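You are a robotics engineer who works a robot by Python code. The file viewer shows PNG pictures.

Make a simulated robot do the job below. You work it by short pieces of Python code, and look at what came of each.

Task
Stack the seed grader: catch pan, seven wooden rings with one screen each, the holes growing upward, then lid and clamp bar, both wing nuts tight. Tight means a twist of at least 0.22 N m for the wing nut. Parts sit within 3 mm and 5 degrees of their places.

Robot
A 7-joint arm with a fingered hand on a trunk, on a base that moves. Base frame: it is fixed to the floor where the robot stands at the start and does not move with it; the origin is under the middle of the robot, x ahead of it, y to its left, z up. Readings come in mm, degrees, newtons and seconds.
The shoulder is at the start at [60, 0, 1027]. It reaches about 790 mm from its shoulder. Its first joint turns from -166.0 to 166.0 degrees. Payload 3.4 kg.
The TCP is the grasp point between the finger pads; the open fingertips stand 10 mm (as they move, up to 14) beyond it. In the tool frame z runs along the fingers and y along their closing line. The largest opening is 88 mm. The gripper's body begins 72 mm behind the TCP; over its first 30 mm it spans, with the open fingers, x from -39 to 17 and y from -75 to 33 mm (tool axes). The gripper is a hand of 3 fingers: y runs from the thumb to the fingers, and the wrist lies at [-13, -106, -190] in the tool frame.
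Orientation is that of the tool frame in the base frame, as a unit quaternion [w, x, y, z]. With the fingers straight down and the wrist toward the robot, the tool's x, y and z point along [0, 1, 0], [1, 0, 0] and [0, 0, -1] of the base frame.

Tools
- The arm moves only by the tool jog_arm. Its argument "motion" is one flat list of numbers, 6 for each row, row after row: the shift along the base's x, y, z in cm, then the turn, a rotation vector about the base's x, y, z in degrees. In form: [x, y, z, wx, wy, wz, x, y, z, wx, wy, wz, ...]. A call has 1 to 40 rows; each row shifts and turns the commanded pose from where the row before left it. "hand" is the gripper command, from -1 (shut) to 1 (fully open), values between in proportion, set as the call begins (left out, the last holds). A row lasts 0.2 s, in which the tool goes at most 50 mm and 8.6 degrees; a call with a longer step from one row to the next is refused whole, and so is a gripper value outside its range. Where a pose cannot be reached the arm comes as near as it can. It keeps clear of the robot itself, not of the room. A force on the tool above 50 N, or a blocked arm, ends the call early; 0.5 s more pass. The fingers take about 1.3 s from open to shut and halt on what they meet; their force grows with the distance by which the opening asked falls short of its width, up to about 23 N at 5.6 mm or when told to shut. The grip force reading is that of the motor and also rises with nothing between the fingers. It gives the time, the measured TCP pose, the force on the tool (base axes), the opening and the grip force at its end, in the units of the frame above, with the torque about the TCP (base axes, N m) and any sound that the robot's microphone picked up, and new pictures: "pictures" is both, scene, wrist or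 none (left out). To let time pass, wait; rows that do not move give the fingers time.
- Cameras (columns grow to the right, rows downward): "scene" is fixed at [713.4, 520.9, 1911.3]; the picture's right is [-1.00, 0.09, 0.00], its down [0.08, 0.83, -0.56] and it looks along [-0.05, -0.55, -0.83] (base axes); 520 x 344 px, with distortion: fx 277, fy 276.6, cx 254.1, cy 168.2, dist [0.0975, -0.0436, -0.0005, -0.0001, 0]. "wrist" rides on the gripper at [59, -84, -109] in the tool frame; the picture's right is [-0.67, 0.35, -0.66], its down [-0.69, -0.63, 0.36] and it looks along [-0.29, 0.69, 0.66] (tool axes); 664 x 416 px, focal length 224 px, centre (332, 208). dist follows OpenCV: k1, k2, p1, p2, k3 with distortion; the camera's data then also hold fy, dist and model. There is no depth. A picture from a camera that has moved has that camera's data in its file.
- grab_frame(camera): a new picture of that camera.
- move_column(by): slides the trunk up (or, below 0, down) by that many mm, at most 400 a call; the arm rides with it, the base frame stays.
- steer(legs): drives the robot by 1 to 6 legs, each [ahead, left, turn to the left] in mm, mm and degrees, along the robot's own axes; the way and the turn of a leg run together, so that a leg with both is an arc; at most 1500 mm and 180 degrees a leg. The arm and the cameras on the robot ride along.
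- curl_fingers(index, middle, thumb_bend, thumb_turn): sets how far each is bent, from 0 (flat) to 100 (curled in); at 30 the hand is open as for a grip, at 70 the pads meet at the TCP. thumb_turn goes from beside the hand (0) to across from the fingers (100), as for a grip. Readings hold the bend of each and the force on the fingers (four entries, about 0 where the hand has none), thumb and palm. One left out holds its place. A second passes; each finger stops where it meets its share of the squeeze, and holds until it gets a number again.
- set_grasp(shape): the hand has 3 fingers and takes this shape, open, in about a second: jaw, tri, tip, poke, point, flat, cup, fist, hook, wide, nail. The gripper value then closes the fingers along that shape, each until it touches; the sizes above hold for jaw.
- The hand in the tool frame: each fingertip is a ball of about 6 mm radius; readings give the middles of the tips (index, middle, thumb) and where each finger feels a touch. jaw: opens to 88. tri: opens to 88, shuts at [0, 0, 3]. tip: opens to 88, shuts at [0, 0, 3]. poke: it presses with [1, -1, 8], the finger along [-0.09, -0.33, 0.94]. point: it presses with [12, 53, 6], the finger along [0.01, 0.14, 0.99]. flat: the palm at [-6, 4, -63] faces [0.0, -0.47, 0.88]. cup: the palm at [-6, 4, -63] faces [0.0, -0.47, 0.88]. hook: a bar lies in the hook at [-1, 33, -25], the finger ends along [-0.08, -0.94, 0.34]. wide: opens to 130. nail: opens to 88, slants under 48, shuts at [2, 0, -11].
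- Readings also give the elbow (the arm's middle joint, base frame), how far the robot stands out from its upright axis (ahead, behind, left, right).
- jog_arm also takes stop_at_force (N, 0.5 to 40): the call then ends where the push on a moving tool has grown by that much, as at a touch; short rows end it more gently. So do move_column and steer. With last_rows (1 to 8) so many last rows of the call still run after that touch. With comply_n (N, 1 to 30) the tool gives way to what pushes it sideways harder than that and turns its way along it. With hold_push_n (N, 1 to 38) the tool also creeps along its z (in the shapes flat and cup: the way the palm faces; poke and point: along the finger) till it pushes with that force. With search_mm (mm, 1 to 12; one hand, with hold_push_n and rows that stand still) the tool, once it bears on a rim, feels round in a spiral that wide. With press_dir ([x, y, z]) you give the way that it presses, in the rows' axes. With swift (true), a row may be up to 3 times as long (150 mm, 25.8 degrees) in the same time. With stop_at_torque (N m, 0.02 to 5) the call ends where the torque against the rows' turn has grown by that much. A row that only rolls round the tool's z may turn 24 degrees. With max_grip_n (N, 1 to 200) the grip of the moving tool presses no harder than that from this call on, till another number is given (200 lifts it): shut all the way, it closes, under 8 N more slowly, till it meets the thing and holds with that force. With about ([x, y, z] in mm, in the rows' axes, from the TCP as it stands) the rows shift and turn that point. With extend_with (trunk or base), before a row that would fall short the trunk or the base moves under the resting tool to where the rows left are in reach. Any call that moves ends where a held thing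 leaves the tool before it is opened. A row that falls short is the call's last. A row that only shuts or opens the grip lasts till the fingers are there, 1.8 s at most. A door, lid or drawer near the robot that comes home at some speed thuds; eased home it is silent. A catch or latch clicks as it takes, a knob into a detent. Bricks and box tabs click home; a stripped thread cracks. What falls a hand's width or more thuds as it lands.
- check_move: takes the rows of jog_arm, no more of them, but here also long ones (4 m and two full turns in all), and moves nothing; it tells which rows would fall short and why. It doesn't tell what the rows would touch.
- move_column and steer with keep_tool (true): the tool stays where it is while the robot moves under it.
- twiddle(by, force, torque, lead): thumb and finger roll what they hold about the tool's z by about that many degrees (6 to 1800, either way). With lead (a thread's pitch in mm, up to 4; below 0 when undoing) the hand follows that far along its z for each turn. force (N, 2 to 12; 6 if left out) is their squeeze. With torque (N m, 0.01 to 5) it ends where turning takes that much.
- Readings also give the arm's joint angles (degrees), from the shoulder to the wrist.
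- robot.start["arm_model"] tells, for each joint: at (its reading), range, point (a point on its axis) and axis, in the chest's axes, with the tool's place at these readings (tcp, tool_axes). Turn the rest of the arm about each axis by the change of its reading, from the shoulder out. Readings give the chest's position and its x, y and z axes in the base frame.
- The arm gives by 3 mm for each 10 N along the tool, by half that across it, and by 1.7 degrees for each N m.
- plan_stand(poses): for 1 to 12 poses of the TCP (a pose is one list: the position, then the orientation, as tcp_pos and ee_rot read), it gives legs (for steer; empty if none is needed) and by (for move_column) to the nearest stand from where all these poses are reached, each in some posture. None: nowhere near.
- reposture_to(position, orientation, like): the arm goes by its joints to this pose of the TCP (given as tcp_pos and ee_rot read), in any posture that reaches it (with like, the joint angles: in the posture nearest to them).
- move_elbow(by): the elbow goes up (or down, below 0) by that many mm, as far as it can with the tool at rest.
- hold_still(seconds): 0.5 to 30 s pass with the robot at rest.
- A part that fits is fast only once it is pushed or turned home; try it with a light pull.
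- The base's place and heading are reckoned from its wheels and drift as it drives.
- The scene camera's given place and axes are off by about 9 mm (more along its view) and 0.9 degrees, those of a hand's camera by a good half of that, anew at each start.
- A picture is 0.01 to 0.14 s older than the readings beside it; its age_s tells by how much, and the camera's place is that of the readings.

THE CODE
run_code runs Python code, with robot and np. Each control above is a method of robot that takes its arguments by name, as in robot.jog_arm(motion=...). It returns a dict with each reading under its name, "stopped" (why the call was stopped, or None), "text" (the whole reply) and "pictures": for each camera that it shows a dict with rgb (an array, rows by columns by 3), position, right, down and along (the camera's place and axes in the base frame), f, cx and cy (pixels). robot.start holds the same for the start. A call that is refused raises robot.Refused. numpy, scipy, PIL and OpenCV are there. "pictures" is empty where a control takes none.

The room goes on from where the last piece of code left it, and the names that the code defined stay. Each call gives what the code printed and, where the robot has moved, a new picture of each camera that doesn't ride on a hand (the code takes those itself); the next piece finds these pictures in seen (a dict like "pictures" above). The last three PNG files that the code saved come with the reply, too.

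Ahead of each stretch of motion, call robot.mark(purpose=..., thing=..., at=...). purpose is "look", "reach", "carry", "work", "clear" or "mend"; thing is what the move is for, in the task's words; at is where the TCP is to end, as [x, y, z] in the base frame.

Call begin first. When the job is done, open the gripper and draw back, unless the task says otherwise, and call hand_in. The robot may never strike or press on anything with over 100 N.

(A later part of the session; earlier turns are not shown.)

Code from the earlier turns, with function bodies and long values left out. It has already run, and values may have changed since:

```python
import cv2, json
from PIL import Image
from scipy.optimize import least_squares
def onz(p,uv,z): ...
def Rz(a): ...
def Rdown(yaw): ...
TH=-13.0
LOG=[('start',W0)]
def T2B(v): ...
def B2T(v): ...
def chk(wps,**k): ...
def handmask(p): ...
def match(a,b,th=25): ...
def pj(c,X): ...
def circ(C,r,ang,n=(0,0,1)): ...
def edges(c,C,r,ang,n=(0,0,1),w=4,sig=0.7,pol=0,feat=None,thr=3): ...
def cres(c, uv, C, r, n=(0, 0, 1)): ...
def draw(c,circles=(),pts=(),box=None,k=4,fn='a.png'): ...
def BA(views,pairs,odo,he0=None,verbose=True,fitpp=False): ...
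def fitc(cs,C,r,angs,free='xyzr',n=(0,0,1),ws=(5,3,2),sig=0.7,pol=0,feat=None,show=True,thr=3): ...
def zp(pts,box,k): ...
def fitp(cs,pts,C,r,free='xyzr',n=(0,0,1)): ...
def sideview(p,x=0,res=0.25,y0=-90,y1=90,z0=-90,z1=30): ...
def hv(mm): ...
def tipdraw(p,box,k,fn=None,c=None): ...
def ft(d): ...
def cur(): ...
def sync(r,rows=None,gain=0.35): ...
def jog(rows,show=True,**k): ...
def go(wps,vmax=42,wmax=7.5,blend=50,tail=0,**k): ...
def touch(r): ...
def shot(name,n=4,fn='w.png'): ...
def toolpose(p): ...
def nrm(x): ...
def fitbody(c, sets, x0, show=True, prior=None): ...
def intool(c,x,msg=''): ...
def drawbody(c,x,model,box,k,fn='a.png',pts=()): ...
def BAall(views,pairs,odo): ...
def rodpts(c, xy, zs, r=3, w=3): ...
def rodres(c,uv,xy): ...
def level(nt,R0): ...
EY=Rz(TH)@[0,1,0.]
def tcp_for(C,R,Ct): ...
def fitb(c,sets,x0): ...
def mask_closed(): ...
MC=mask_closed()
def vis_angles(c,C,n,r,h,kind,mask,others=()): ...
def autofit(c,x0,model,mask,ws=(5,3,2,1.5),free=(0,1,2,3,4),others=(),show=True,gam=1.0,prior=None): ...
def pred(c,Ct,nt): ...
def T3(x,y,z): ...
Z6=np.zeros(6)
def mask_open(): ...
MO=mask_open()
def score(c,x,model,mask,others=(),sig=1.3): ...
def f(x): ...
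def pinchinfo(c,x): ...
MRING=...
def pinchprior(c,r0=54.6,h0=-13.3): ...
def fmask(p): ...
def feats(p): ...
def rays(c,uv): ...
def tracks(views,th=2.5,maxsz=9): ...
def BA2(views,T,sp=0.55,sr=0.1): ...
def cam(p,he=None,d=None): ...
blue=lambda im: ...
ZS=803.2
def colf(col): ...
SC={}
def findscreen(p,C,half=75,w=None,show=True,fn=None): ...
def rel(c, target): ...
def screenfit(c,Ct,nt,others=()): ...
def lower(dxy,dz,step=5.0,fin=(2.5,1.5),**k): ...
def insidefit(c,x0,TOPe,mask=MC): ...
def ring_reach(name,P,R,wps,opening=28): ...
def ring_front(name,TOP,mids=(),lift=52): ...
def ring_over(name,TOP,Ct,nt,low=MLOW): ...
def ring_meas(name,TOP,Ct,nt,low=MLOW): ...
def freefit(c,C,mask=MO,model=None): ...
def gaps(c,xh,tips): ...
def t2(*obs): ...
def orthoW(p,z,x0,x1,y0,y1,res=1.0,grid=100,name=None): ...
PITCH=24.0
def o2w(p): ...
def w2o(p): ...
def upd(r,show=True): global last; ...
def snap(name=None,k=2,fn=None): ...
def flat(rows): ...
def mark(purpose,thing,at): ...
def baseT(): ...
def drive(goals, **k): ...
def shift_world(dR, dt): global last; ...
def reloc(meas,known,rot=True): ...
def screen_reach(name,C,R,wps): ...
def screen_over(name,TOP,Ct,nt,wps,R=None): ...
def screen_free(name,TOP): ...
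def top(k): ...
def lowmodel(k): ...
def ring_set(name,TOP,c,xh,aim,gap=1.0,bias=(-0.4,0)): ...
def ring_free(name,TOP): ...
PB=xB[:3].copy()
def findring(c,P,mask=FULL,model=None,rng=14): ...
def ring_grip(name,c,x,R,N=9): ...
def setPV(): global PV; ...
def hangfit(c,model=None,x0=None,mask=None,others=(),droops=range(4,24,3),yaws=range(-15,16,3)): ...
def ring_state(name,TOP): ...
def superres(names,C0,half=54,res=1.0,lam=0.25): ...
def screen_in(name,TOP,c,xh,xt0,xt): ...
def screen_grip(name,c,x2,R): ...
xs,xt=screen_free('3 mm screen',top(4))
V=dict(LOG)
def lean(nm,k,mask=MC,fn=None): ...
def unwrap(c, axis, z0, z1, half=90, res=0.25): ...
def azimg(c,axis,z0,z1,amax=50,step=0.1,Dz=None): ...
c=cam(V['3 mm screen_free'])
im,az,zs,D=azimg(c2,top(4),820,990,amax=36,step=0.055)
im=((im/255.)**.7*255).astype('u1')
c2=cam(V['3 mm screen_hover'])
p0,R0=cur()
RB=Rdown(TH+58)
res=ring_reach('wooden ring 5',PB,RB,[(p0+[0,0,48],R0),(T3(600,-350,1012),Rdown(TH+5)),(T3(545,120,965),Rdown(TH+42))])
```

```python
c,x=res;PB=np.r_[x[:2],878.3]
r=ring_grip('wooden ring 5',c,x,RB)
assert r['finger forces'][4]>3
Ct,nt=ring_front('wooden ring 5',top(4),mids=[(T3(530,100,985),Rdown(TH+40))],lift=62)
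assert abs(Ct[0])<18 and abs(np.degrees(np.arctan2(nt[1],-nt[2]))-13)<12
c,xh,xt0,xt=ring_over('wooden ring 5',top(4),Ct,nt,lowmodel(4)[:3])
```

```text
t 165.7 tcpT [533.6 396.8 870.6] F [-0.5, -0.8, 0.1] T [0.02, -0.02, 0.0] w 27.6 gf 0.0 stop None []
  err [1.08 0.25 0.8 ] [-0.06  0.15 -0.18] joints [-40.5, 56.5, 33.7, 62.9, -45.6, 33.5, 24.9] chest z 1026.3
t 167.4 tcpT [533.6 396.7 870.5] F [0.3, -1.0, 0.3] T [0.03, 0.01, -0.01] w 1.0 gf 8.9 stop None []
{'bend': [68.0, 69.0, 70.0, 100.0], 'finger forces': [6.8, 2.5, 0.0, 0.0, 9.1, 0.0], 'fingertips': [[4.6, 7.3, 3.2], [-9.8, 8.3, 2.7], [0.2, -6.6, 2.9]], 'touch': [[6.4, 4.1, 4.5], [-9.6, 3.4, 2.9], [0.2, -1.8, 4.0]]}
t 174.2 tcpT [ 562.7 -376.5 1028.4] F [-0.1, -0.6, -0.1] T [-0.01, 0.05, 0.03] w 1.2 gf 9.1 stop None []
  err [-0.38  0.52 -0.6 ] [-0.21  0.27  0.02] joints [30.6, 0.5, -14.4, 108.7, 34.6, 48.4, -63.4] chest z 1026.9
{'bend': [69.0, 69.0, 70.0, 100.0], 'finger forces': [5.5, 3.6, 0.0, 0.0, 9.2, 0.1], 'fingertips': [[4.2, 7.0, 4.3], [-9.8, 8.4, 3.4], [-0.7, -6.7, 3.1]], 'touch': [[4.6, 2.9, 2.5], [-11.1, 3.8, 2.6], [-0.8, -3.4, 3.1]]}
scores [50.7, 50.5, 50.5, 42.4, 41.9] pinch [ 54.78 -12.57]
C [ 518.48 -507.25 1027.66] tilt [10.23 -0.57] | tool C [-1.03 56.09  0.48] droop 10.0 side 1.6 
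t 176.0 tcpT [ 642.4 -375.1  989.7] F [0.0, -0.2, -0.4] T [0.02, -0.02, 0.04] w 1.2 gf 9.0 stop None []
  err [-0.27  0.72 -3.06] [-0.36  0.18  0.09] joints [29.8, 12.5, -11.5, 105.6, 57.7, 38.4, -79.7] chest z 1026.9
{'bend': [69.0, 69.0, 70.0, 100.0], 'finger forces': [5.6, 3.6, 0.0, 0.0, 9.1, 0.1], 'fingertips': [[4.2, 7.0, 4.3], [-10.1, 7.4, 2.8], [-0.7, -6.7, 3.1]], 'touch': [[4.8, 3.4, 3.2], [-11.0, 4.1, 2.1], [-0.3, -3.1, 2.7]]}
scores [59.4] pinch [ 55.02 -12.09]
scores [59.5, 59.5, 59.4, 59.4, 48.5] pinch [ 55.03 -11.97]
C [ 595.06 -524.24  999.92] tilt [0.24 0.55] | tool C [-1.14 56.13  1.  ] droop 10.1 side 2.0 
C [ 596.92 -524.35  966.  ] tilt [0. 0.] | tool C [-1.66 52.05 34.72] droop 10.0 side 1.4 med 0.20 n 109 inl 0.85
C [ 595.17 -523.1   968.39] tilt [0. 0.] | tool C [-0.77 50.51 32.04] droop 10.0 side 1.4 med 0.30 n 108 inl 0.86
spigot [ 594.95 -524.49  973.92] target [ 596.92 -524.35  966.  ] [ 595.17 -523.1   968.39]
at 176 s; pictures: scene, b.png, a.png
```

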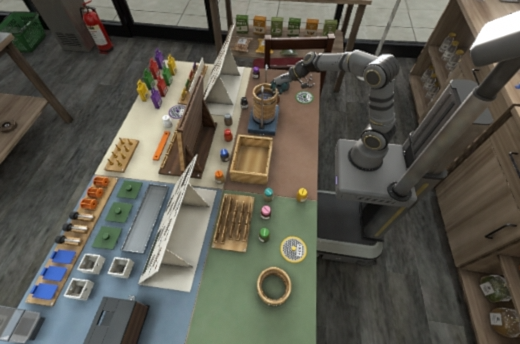

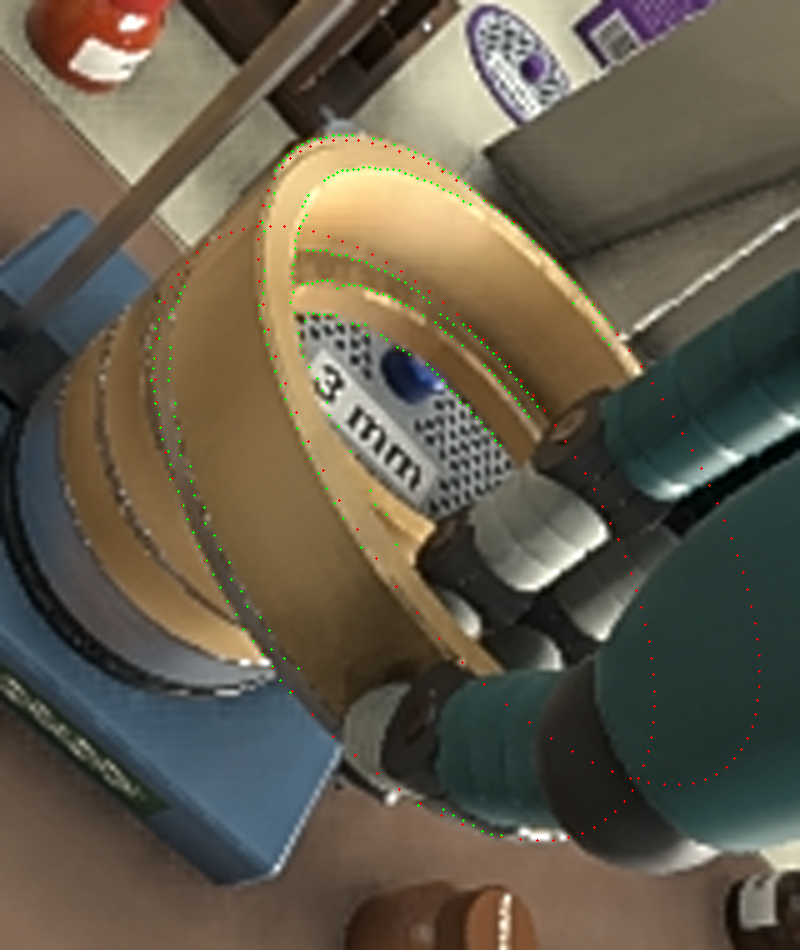

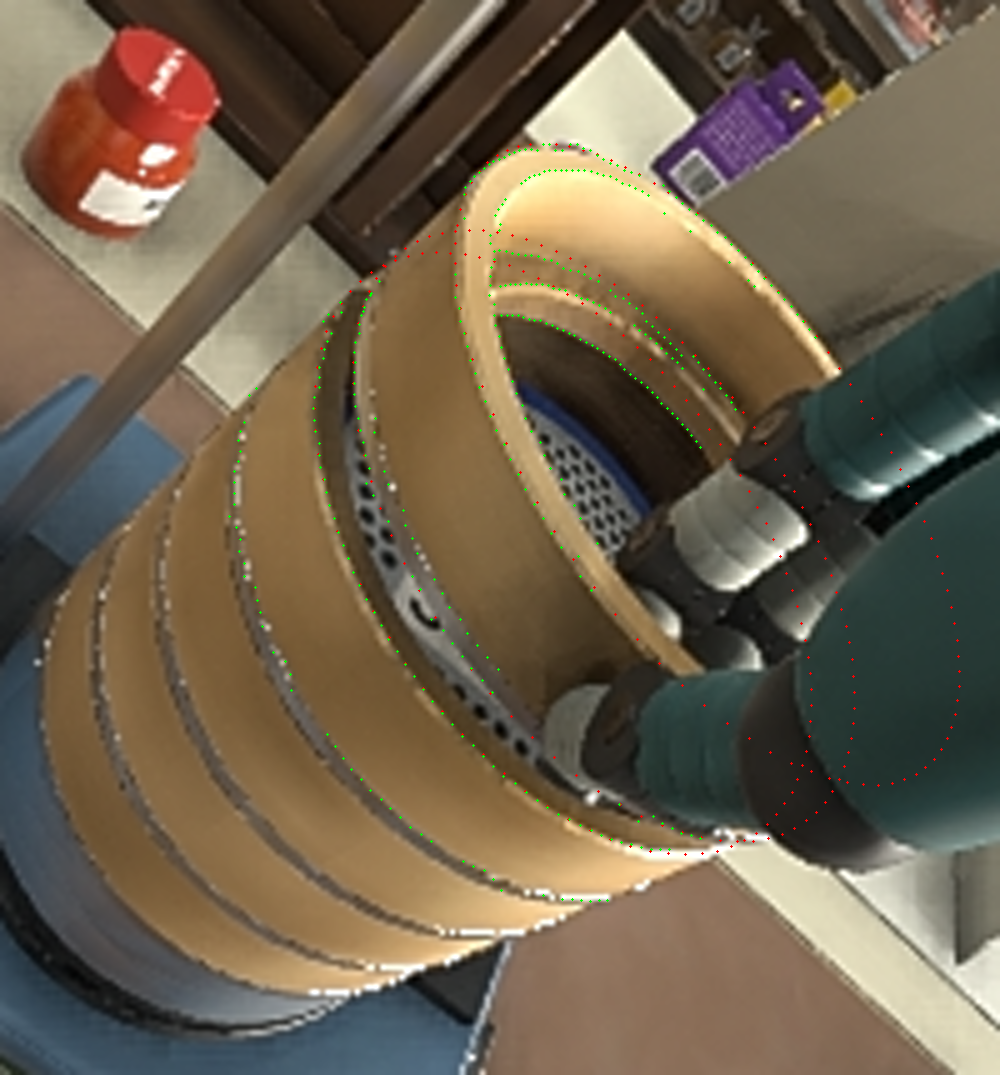

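```python
def ring_set(name,TOP,c,xh,aim,gap=1.0):
    Ct,nt=intool(c,xh);sp=xh[:3]-26*nrm(xh)
    d=np.array(aim)[:2]-sp[:2];dz=xh[2]-(TOP[2]+PITCH+gap);print('shift',B2T(d),dz)
    rows=[np.r_[d/10*0.7,-0.08,0,0,0],np.r_[d/10*0.3,-0.17,0,0,0]];rest=dz-2.5;n=int(np.ceil(rest/3.0))
    rows+=[np.r_[0,0,-rest/n/10,0,0,0]]*n
    r=jog(rows,stop_at_force=4);touch(r)
    return ring_state(name,TOP)
def ring_state(name,TOP):
    W=shot(name+'_set',fn=None);c=cam(W)
    xh,E=hangfit(c,droops=range(-4,22,2));intool(c,xh);n=nrm(xh)
    xt,E2=autofit(c,np.r_[TOP,0,0],[(58,-21.2,'out')],MC,ws=(3,2,1.5),free=(0,1),show=False)
    gp=[round(float((xh[:3]-24*n+58*(lambda d:(d-n*(d@n)))(Rz(TH+a)@[1,0,0.]))[2]-TOP[2]),1) for a in(0,90,180,270)]
    print('spigot - lower band (table frame)',B2T(xh[:3]-26*n-xt[:3]),'gaps far,left,near,right',gp)
    drawbody(c,xh,[m[:2] for m in MRING[:1]+MRING[6:7]],(210,105,410,320),5,'a.png',E);return c,xh,gp
c,xh,gp=ring_set('wooden ring 5',top(4),c,xh,[595.9,-524.4])
```

```text
C [ 595.06 -524.24  999.92] tilt [0.24 0.55] | tool C [-1.14 56.13  1.  ] droop 10.1 side 2.0 
shift [0.9 0.3] 8.917882118652074
t 177.3 tcpT [ 644.5 -375.7  981.5] F [-0.2, -0.7, -0.8] T [-0.04, 0.01, 0.01] w 1.1 gf 9.6 stop None []
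{'bend': [70.0, 69.0, 70.0, 100.0], 'finger forces': [6.1, 3.1, 0.0, 0.0, 9.6, 0.0], 'fingertips': [[5.0, 6.3, 2.6], [-8.6, 7.2, 3.2], [-0.7, -6.7, 3.1]], 'touch': [[5.3, 3.5, 2.5], [-10.6, 3.2, 2.0], [-1.0, -3.7, 3.4]]}
scores [63.4, 63.4, 63.4, 63.4, 58.8] pinch [ 55.05 -11.6 ]
C [ 596.59 -523.    992.73] tilt [-1.82 -1.15] | tool C [ 0.06 55.83 -0.34] droop 8.5 side -0.2 
spigot - lower band (table frame) [2.86 2.53 0.74] gaps far,left,near,right [4.3, 4.3, 1.2, 1.2]
at 177 s; pictures: scene, a.png
```

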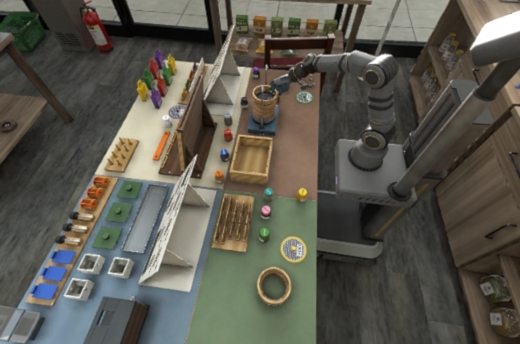

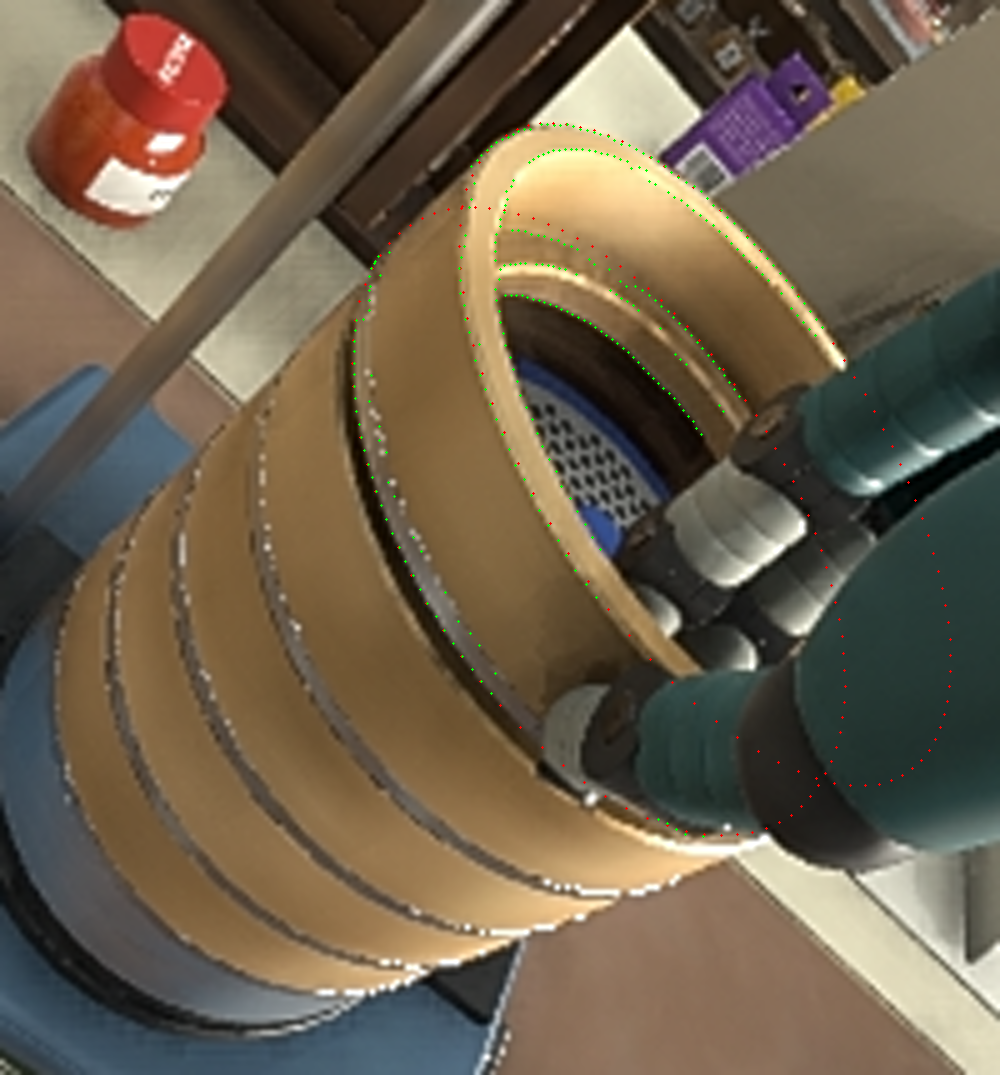

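```python
r=jog([np.r_[T2B([-0.08,-0.08]),0,0,0,0],np.r_[T2B([-0.07,-0.07]),0,0,0,0],Z6]);touch(r)
c,xh,gp=ring_state('wooden ring 5',top(4))
```

```text
t 178.0 tcpT [ 643.  -378.2  983.4] F [-0.1, 0.4, -0.5] T [0.01, 0.01, 0.02] w 1.1 gf 8.8 stop None []
{'bend': [70.0, 69.0, 70.0, 100.0], 'finger forces': [6.0, 3.4, 0.1, 0.1, 9.5, 0.1], 'fingertips': [[5.0, 6.3, 2.6], [-9.4, 8.2, 3.2], [-0.7, -6.7, 3.1]], 'touch': [[4.8, 3.1, 3.7], [-10.2, 3.5, 2.4], [-0.7, -3.4, 2.8]]}
scores [64.2, 64.2, 64.2, 59.7, 50.4] pinch [ 55.02 -11.53]
C [ 594.97 -523.94  992.33] tilt [-1.45 -1.8 ] | tool C [ 0.76 55.94  0.24] droop 9.1 side -0.7 
spigot - lower band (table frame) [1.06 0.85 0.35] gaps far,left,near,right [3.4, 4.5, 1.3, 0.2]
at 178 s; pictures: scene, a.png
```

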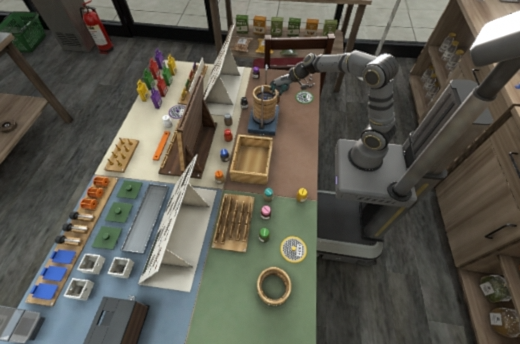

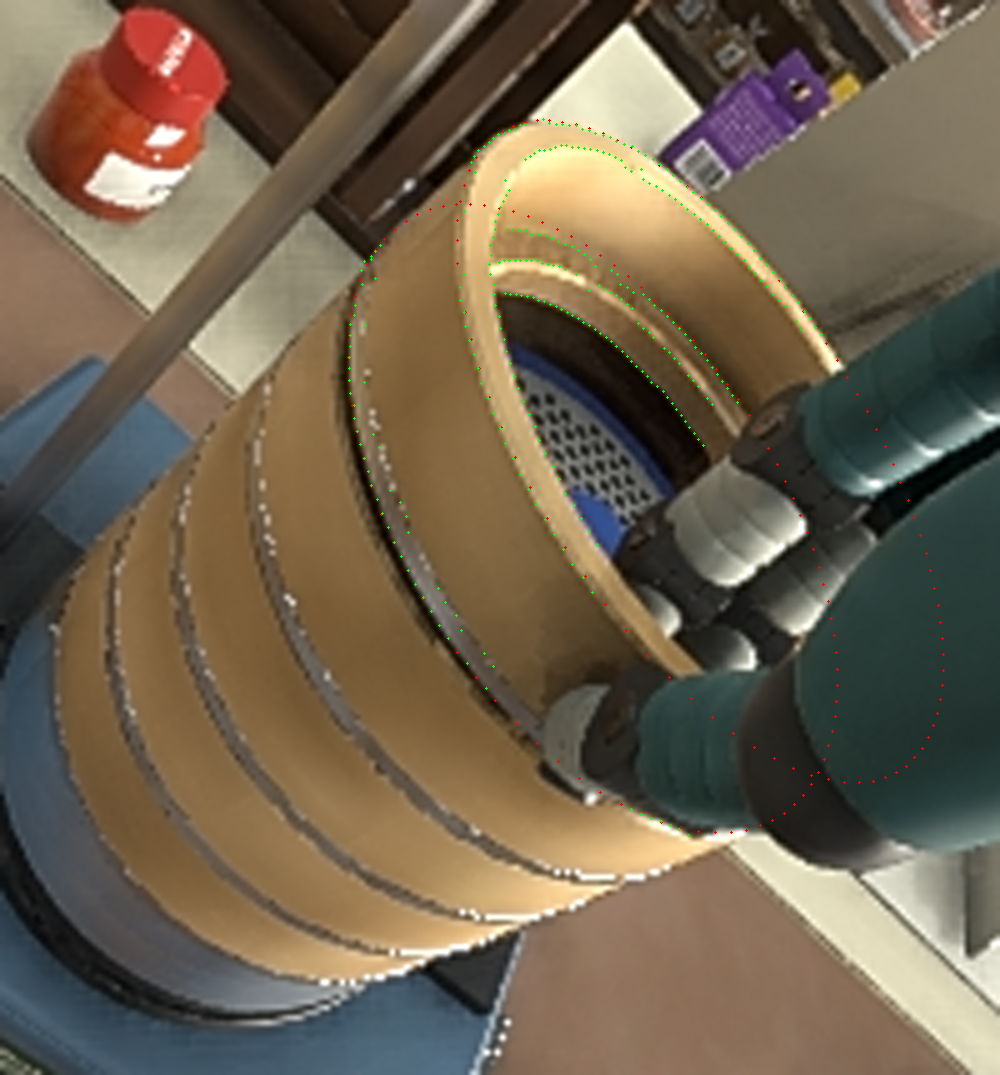

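```python
import inspect
p=shot('r5_now')
print(cur())
```

```text
(array([ 541.28, -512.25,  982.7 ]), array([[ 0.22,  0.96,  0.17],
       [ 0.97, -0.22, -0.02],
       [ 0.02,  0.17, -0.98]]))
at 178 s; pictures: w.png
```

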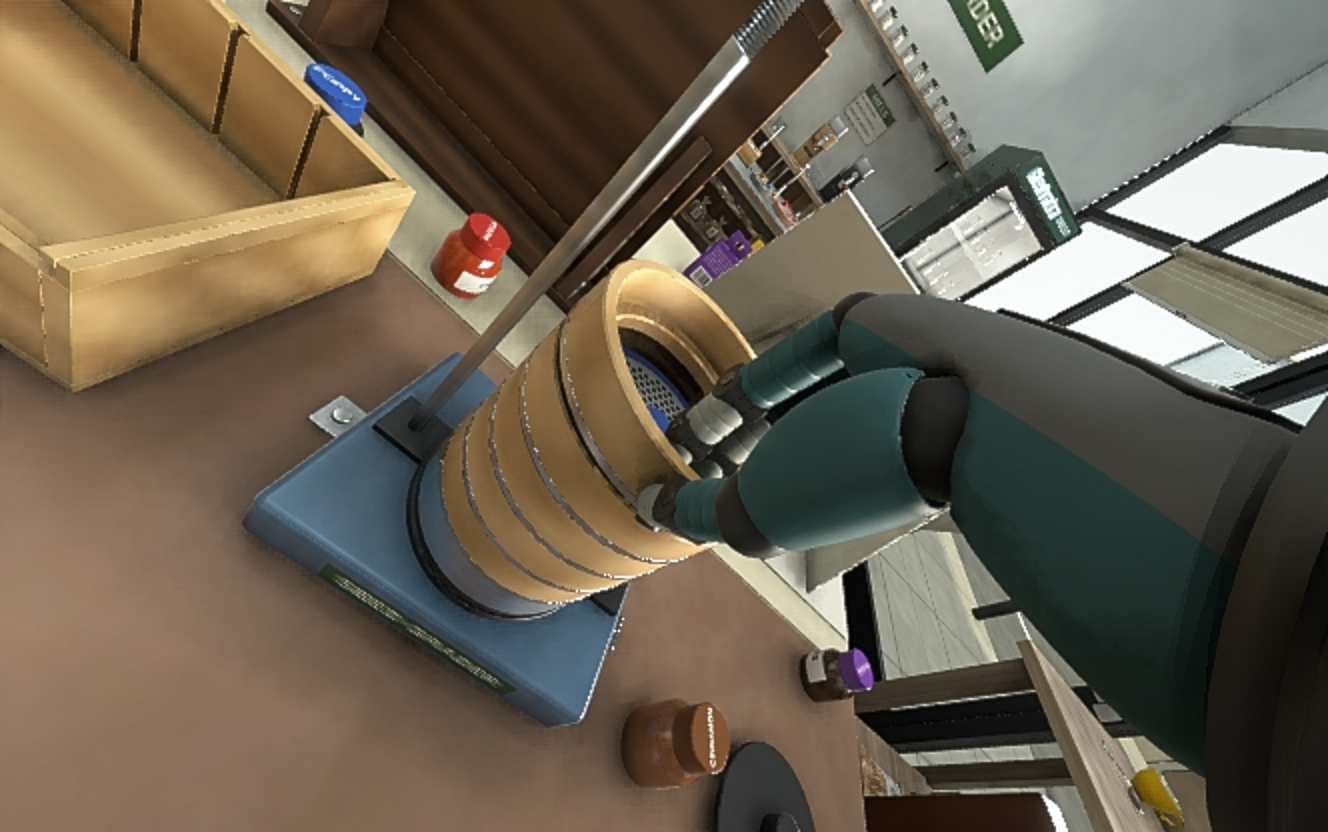

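```python
c,xh,gp=ring_state('wooden ring 5',top(4))
im=Image.fromarray(p['rgb']).crop((210,105,410,320)).resize((1000,1075),Image.BICUBIC);im.save('b.png')
```

```text
scores [63.9, 63.8, 63.8, 59.7, 50.1] pinch [ 55.06 -11.51]
C [ 595.01 -523.95  992.31] tilt [-1.45 -1.8 ] | tool C [ 0.75 55.97  0.26] droop 9.1 side -0.7 
spigot - lower band (table frame) [1.12 0.74 0.33] gaps far,left,near,right [3.4, 4.4, 1.3, 0.2]
at 178 s; pictures: a.png, b.png
```

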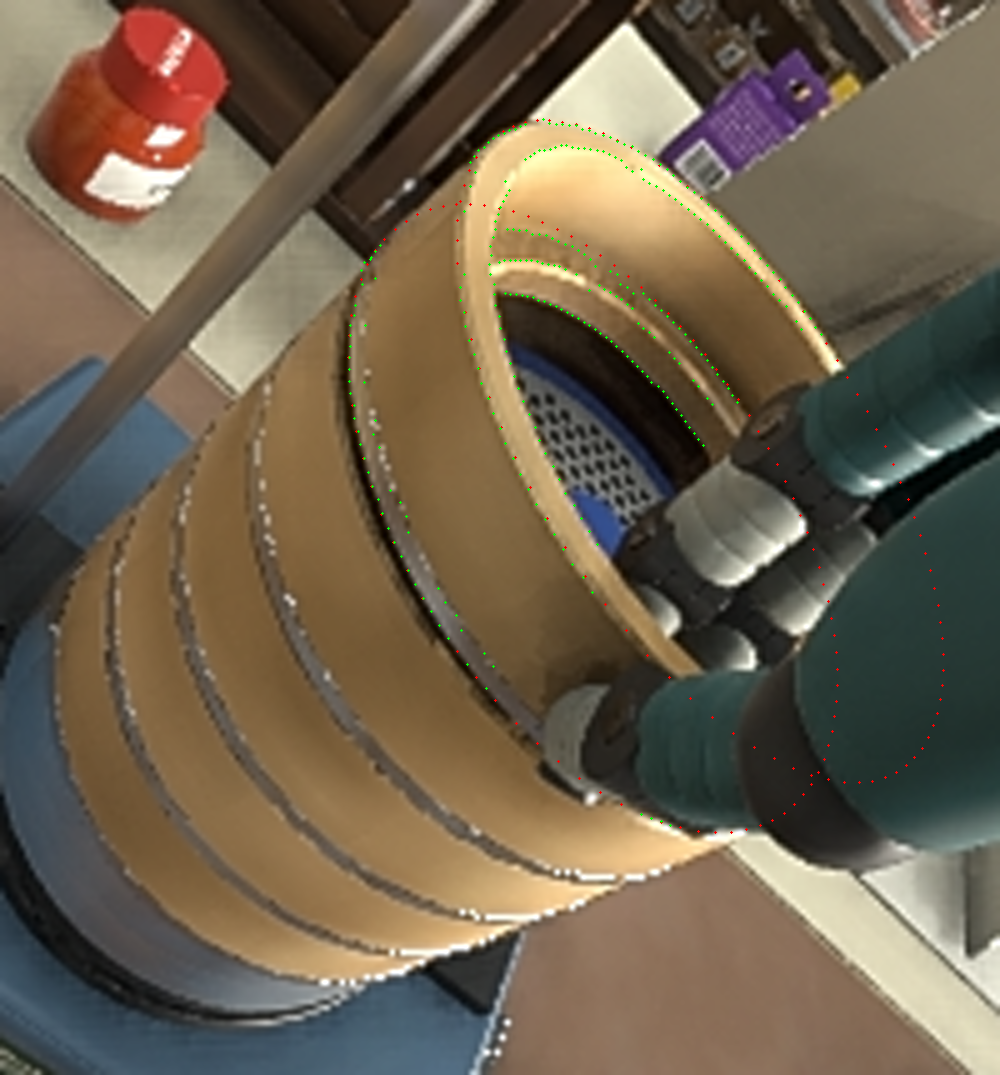

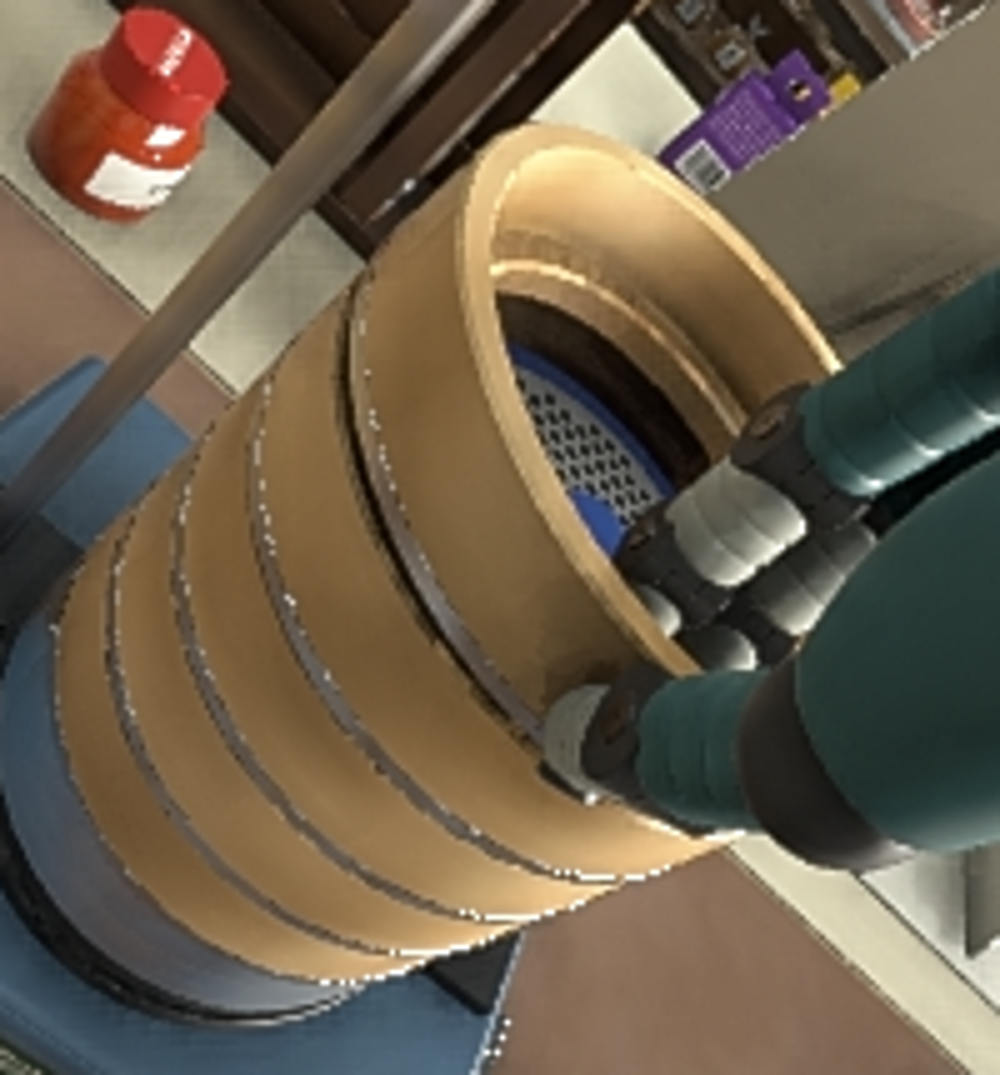

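```python
c,xh=ring_free('wooden ring 5',top(4))
W=LOG['wooden ring 5_free'] if isinstance(LOG,dict) else None
im=Image.fromarray(c['rgb']).crop((210,105,410,320)).resize((1000,1075),Image.BICUBIC);im.save('b.png')
```

```text
t 179.5 tcpT [ 643.1 -378.1  983.5] F [-0.6, 0.0, 0.3] T [-0.02, 0.0, 0.0] w 25.4 gf 0.0 stop None []
[56.7, 56.7, 56.4, 56.4]
C [ 595.84 -523.61  989.77] tilt [-0.3  -0.04] | tool C [ 1.4  56.08  3.16] droop 9.8 side 1.3 
upper - axis [-3.22 -0.34 23.77] tilt [-0.3  -0.04]
at 180 s; pictures: scene, a.png, b.png
```

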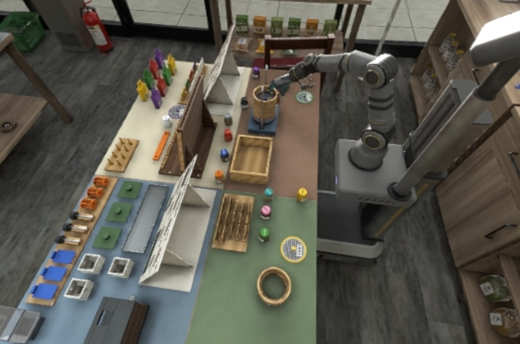

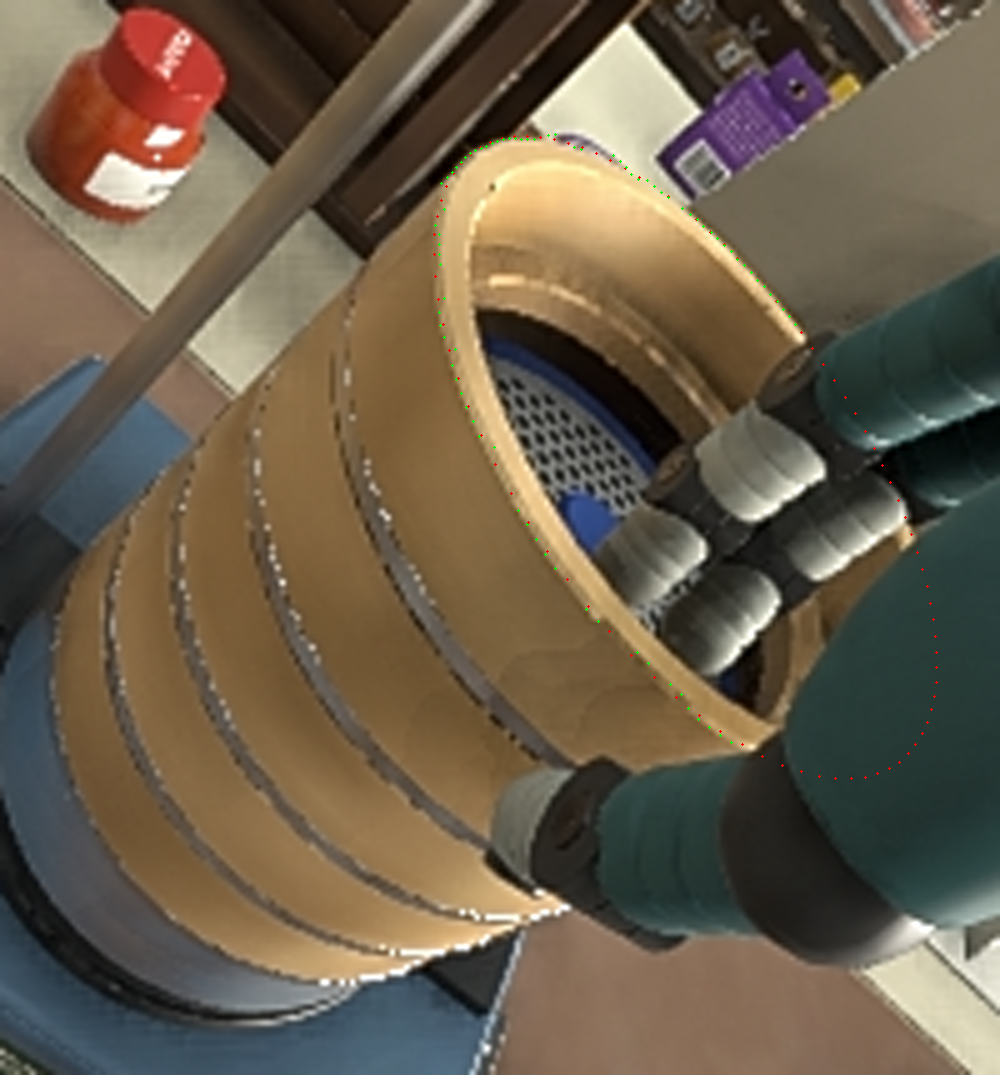

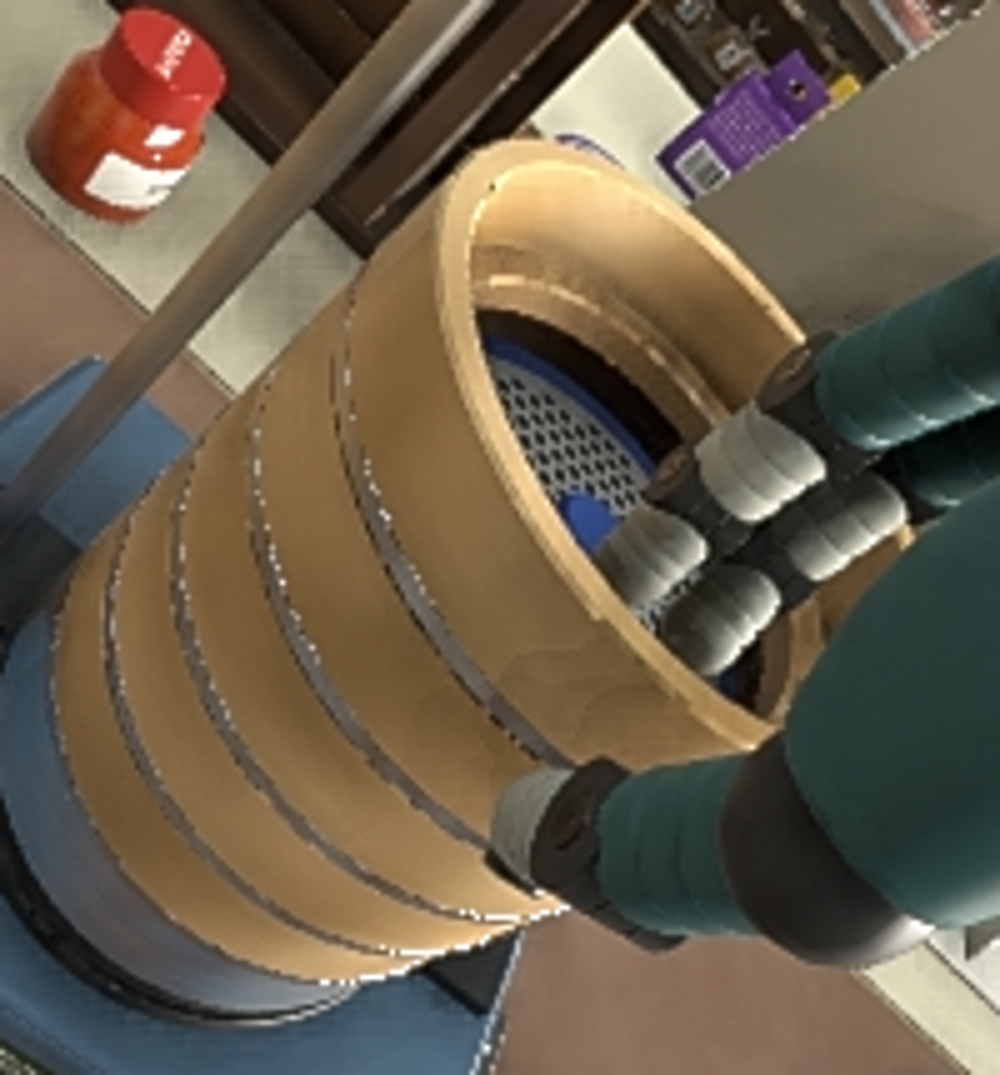

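```python
print(SC['yellow'],B2T(SC['yellow']),B2T(PB))
p0,R0=cur()
RY=Rdown(TH+50)
C=np.r_[np.array(SC['yellow'])[:2],ZS]
wps=[(p0+[0,0,38],R0),(T3(585,-350,1030),Rdown(TH+5)),(T3(520,60,950),Rdown(TH+35))]
res=screen_reach('4 mm screen (yellow)',C,RY,wps)
print(B2T(res[1][:3]))
```

```text
[548.43 172.59 803.2 ] [495.54 291.54 803.2 ] [563.4  441.62 878.3 ]
22 rows: every row is in reach
fingertips at the last pose, as now bent (base frame): [[560.0, 188.0, 809.0], [569.0, 177.0, 810.0], [531.0, 160.0, 810.0]]
t 185.1 tcpT [496.1 293.  851.6] F [0.4, -0.2, 0.0] T [0.0, 0.01, -0.03] w 31.2 gf 0.0 stop None []
  err [ 1.12 -0.38 -1.3 ] [ 0.    0.   -0.08] joints [-30.4, 36.4, 33.8, 101.9, -71.2, 21.4, 64.8] chest z 1027.0
C [553.09 170.02 804.77] tilt [0. 0.] | tool C [-6.11  1.25 47.38] droop 0.0 side 0.1 med 0.15 n 282 inl 0.96
[500.67 290.08 804.77]
at 185 s; pictures: scene, a.png
```

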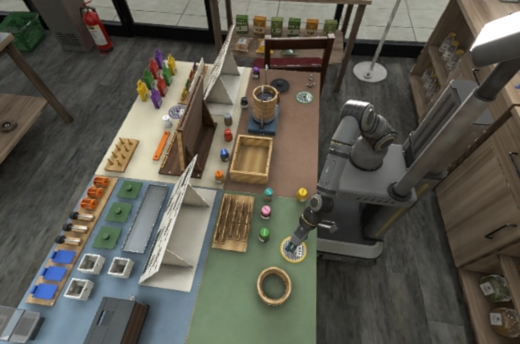

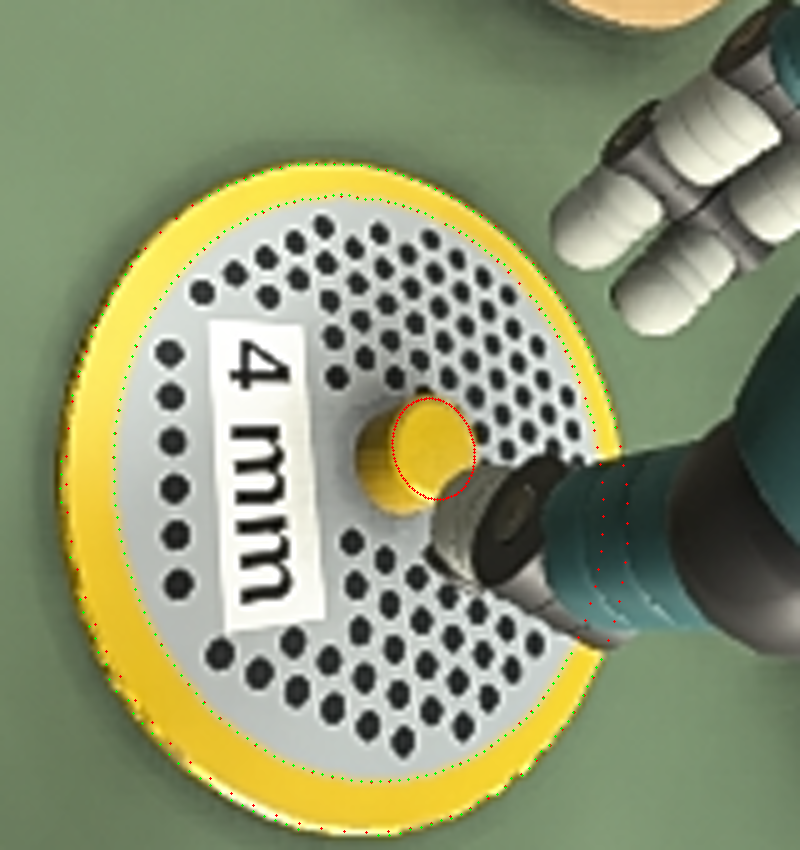

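```python
c,x2=res
name='4 mm screen (yellow)'
Ct,nt=screen_grip(name,c,x2,RY)
p0,R0=cur()
wps=[(p0+[0,0,95],R0),(T3(520,40,990),Rdown(TH+32)),(T3(585,-355,1038),Rdown(TH+3))]
c,xh,xt0,xt=screen_over(name,top(5),Ct,nt,wps)
```

```text
t 186.5 tcpT [500.2 291.9 814. ] F [-0.1, -0.4, -0.4] T [0.04, -0.01, -0.01] w 31.2 gf 0.0 stop None []
  err [ 0.16  0.13 -0.35] [ 0.    0.   -0.08] joints [-35.7, 40.2, 26.2, 101.4, -81.1, 16.9, 75.5] chest z 1027.0
t 188.1 tcpT [499.7 292.  813.9] F [0.8, 0.4, 1.4] T [0.02, -0.02, 0.0] w 6.6 gf 5.1 stop None []
{'bend': [65.0, 66.0, 67.0, 100.0], 'finger forces': [5.4, 2.1, 0.0, 0.0, 6.7, 0.0], 'fingertips': [[5.6, 11.2, 4.8], [-9.4, 11.1, 3.4], [-0.4, -11.6, 3.0]], 'touch': [[3.0, 8.6, 4.3], [-7.3, 7.2, 2.5], [-0.6, -6.8, 3.3]]}
C [554.51 171.3  804.02] tilt [ 0.31 -0.13] | tool C [-1.52  0.84 10.15] droop 0.2 side -0.2 med 0.17 n 253 inl 0.91
C [554.51 171.3  804.02] tilt [ 0.31 -0.13] | tool C [-1.52  0.84 10.15] droop 0.2 side -0.2 
24 rows: every row is in reach
fingertips at the last pose, as now bent (base frame): [[606.0, -523.0, 979.0], [603.0, -536.0, 980.0], [583.0, -524.0, 980.0]]
t 194.5 tcpT [ 697.3 -376.7 1015.2] F [-0.2, 0.5, -0.7] T [0.0, 0.04, 0.04] w 6.0 gf 5.9 stop None []
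  err [-0.34 -1.29  2.05] [ 0.23 -0.11 -0.07] joints [26.4, 24.1, -8.3, 80.9, 31.7, 47.4, -49.1] chest z 1025.4
{'bend': [66.0, 66.0, 68.0, 100.0], 'finger forces': [5.2, 2.7, 0.0, 0.0, 6.4, 0.0], 'fingertips': [[5.5, 8.2, 3.3], [-8.9, 10.2, 2.7], [-0.4, -11.6, 3.0]], 'touch': [[2.4, 6.9, 4.1], [-6.8, 7.4, 3.5], [-2.6, -7.4, 3.2]]}
C [ 594.33 -525.86 1004.21] tilt [1.84 1.7 ] | tool C [-2.81  0.04 10.05] droop 1.4 side 2.3 med 0.18 n 249 inl 0.96
C [ 595.45 -523.03  990.  ] tilt [0. 0.] | tool C [ 0.14  0.5  24.27] droop -0.0 side 0.3 med 0.27 n 146 inl 0.88
C [ 595.64 -523.22  989.15] tilt [0. 0.] | tool C [-0.    0.73 25.12] droop -0.0 side 0.3 med 0.14 n 146 inl 0.85
ring - screen [  1.12   2.83 -14.21] [  1.3    2.65 -15.06]
at 194 s; pictures: scene, c.png, a.png
```

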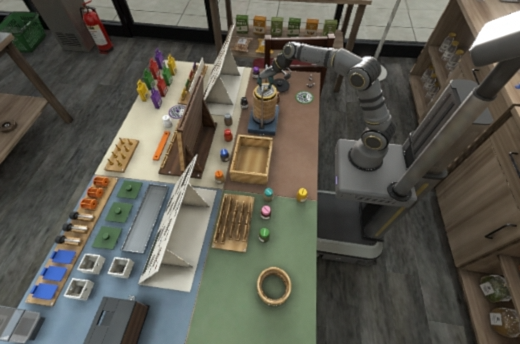

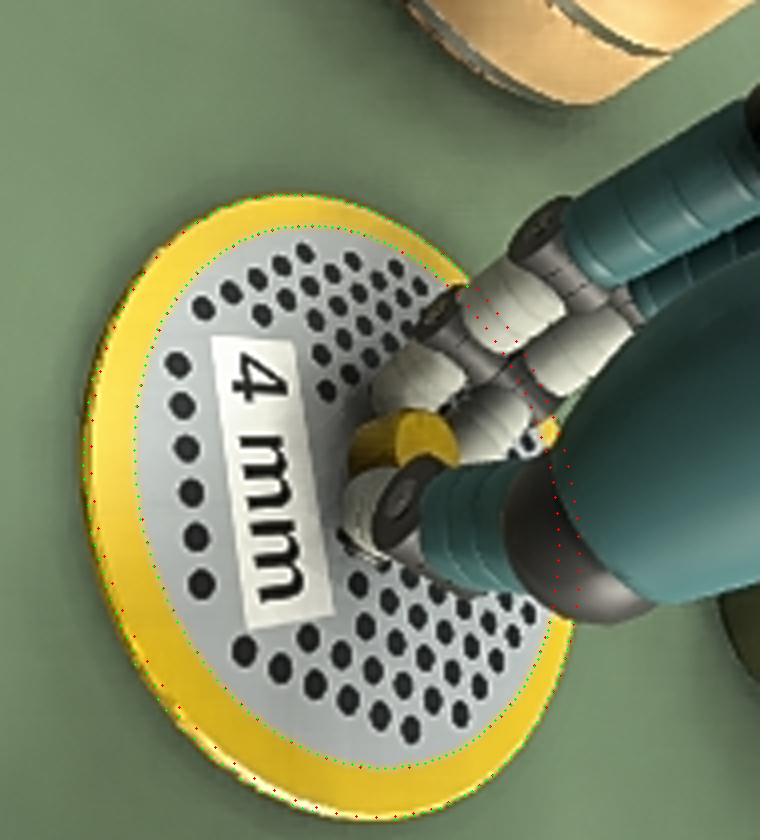

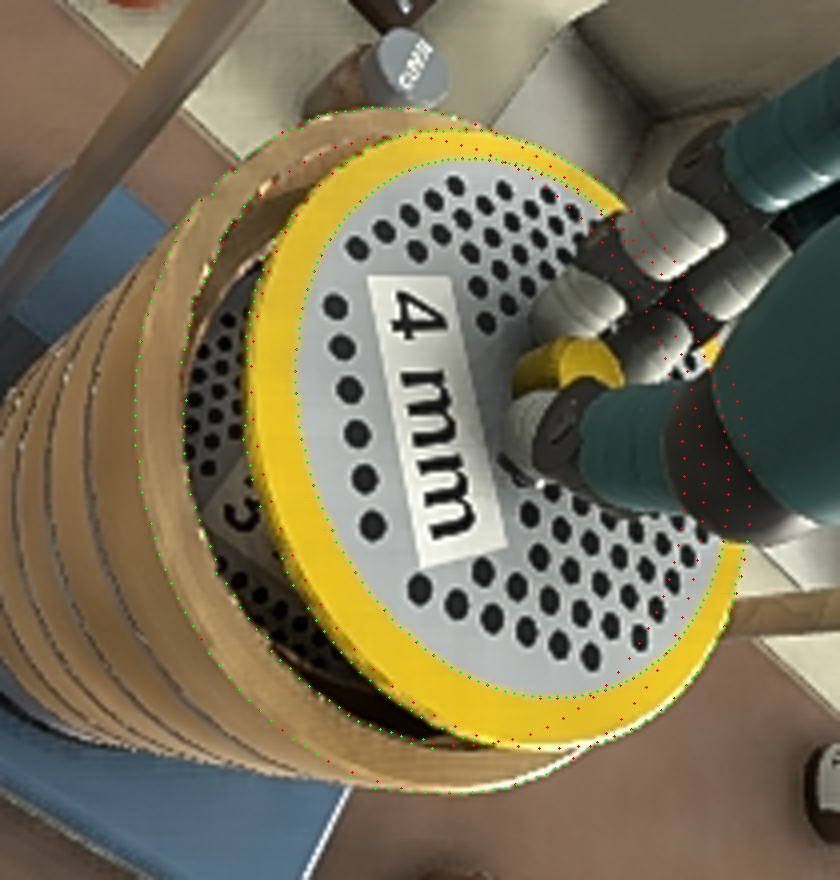

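```python
AX=0.5*(xt0[:2]+xt[:2])
xs,xt2=screen_in(name,top(5),c,xh,xt0,xt)
```

```text
C [ 594.33 -525.86 1004.21] tilt [1.84 1.7 ] | tool C [-2.81  0.04 10.05] droop 1.4 side 2.3 
[  1.21   2.74 -31.43]
t 196.4 tcpT [ 697.2 -372.4  982.6] F [0.4, -0.6, 2.4] T [0.03, -0.01, -0.03] w 6.0 gf 5.5 stop None []
{'bend': [66.0, 66.0, 68.0, 100.0], 'finger forces': [5.8, 2.8, 0.0, 0.1, 6.4, 0.1], 'fingertips': [[5.5, 8.2, 3.3], [-8.9, 10.2, 2.7], [-0.4, -11.6, 3.0]], 'touch': [[3.2, 7.3, 3.6], [-7.3, 7.2, 3.0], [-2.5, -7.7, 3.0]]}
C [ 595.27 -523.46  989.18] tilt [0. 0.] | tool C [-3.26  0.2  -6.9 ] droop 0.1 side 0.3 med 0.37 n 291 inl 0.80
C [ 595.61 -522.8   972.09] tilt [0.01 0.04] | tool C [-2.62  0.37 10.19] droop 0.1 side 0.3 med 0.23 n 158 inl 0.99
screen - ring [  0.34   0.66 -17.08] tilt [0.01 0.04]
at 196 s; pictures: scene, b.png
```

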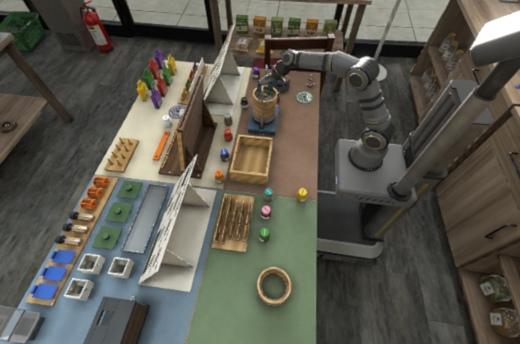

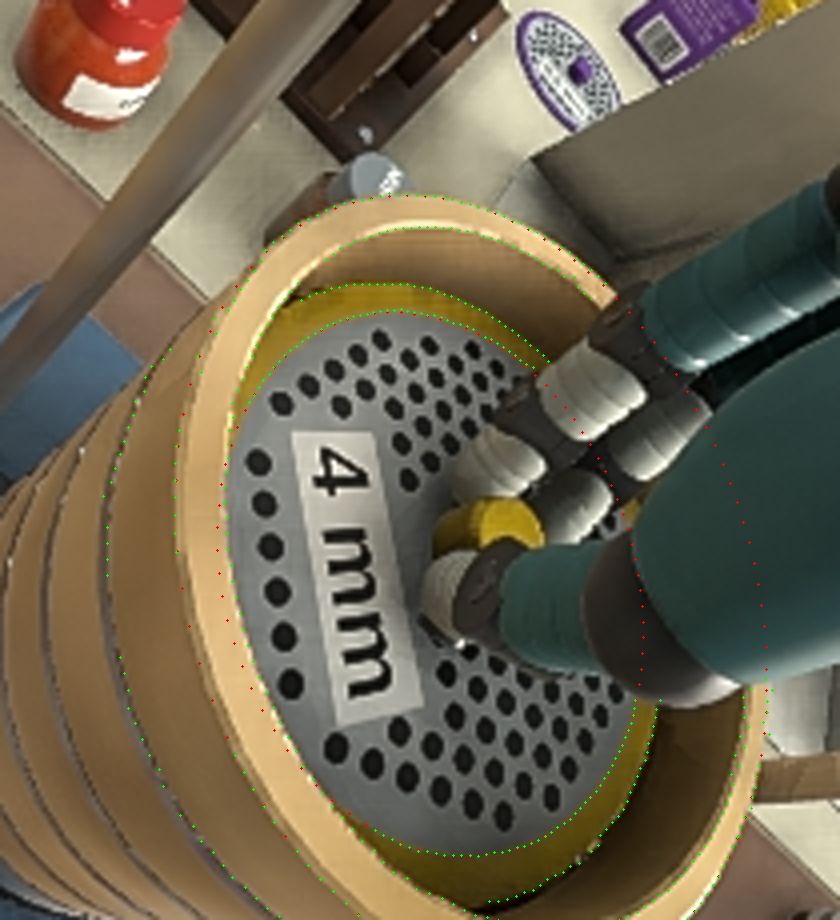

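```python
xs,xt2=screen_free(name,top(5))
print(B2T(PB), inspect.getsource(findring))
cY=cam(LOG['4 mm screen (yellow)_hover']) if isinstance(LOG,dict) else None
print(type(LOG))
```

```text
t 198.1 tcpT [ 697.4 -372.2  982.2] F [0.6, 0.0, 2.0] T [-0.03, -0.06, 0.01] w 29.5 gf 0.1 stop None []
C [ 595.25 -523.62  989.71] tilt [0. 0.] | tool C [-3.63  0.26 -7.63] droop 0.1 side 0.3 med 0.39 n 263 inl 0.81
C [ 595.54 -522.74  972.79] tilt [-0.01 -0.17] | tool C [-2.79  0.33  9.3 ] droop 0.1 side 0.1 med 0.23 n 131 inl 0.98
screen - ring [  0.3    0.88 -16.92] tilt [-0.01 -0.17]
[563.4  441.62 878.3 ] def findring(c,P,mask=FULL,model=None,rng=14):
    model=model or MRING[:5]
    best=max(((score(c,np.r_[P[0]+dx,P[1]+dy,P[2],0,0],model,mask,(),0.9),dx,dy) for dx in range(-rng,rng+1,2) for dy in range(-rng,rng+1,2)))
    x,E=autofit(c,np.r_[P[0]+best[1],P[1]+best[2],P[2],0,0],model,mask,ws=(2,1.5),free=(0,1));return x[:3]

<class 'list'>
at 198 s; pictures: scene, b.png
```

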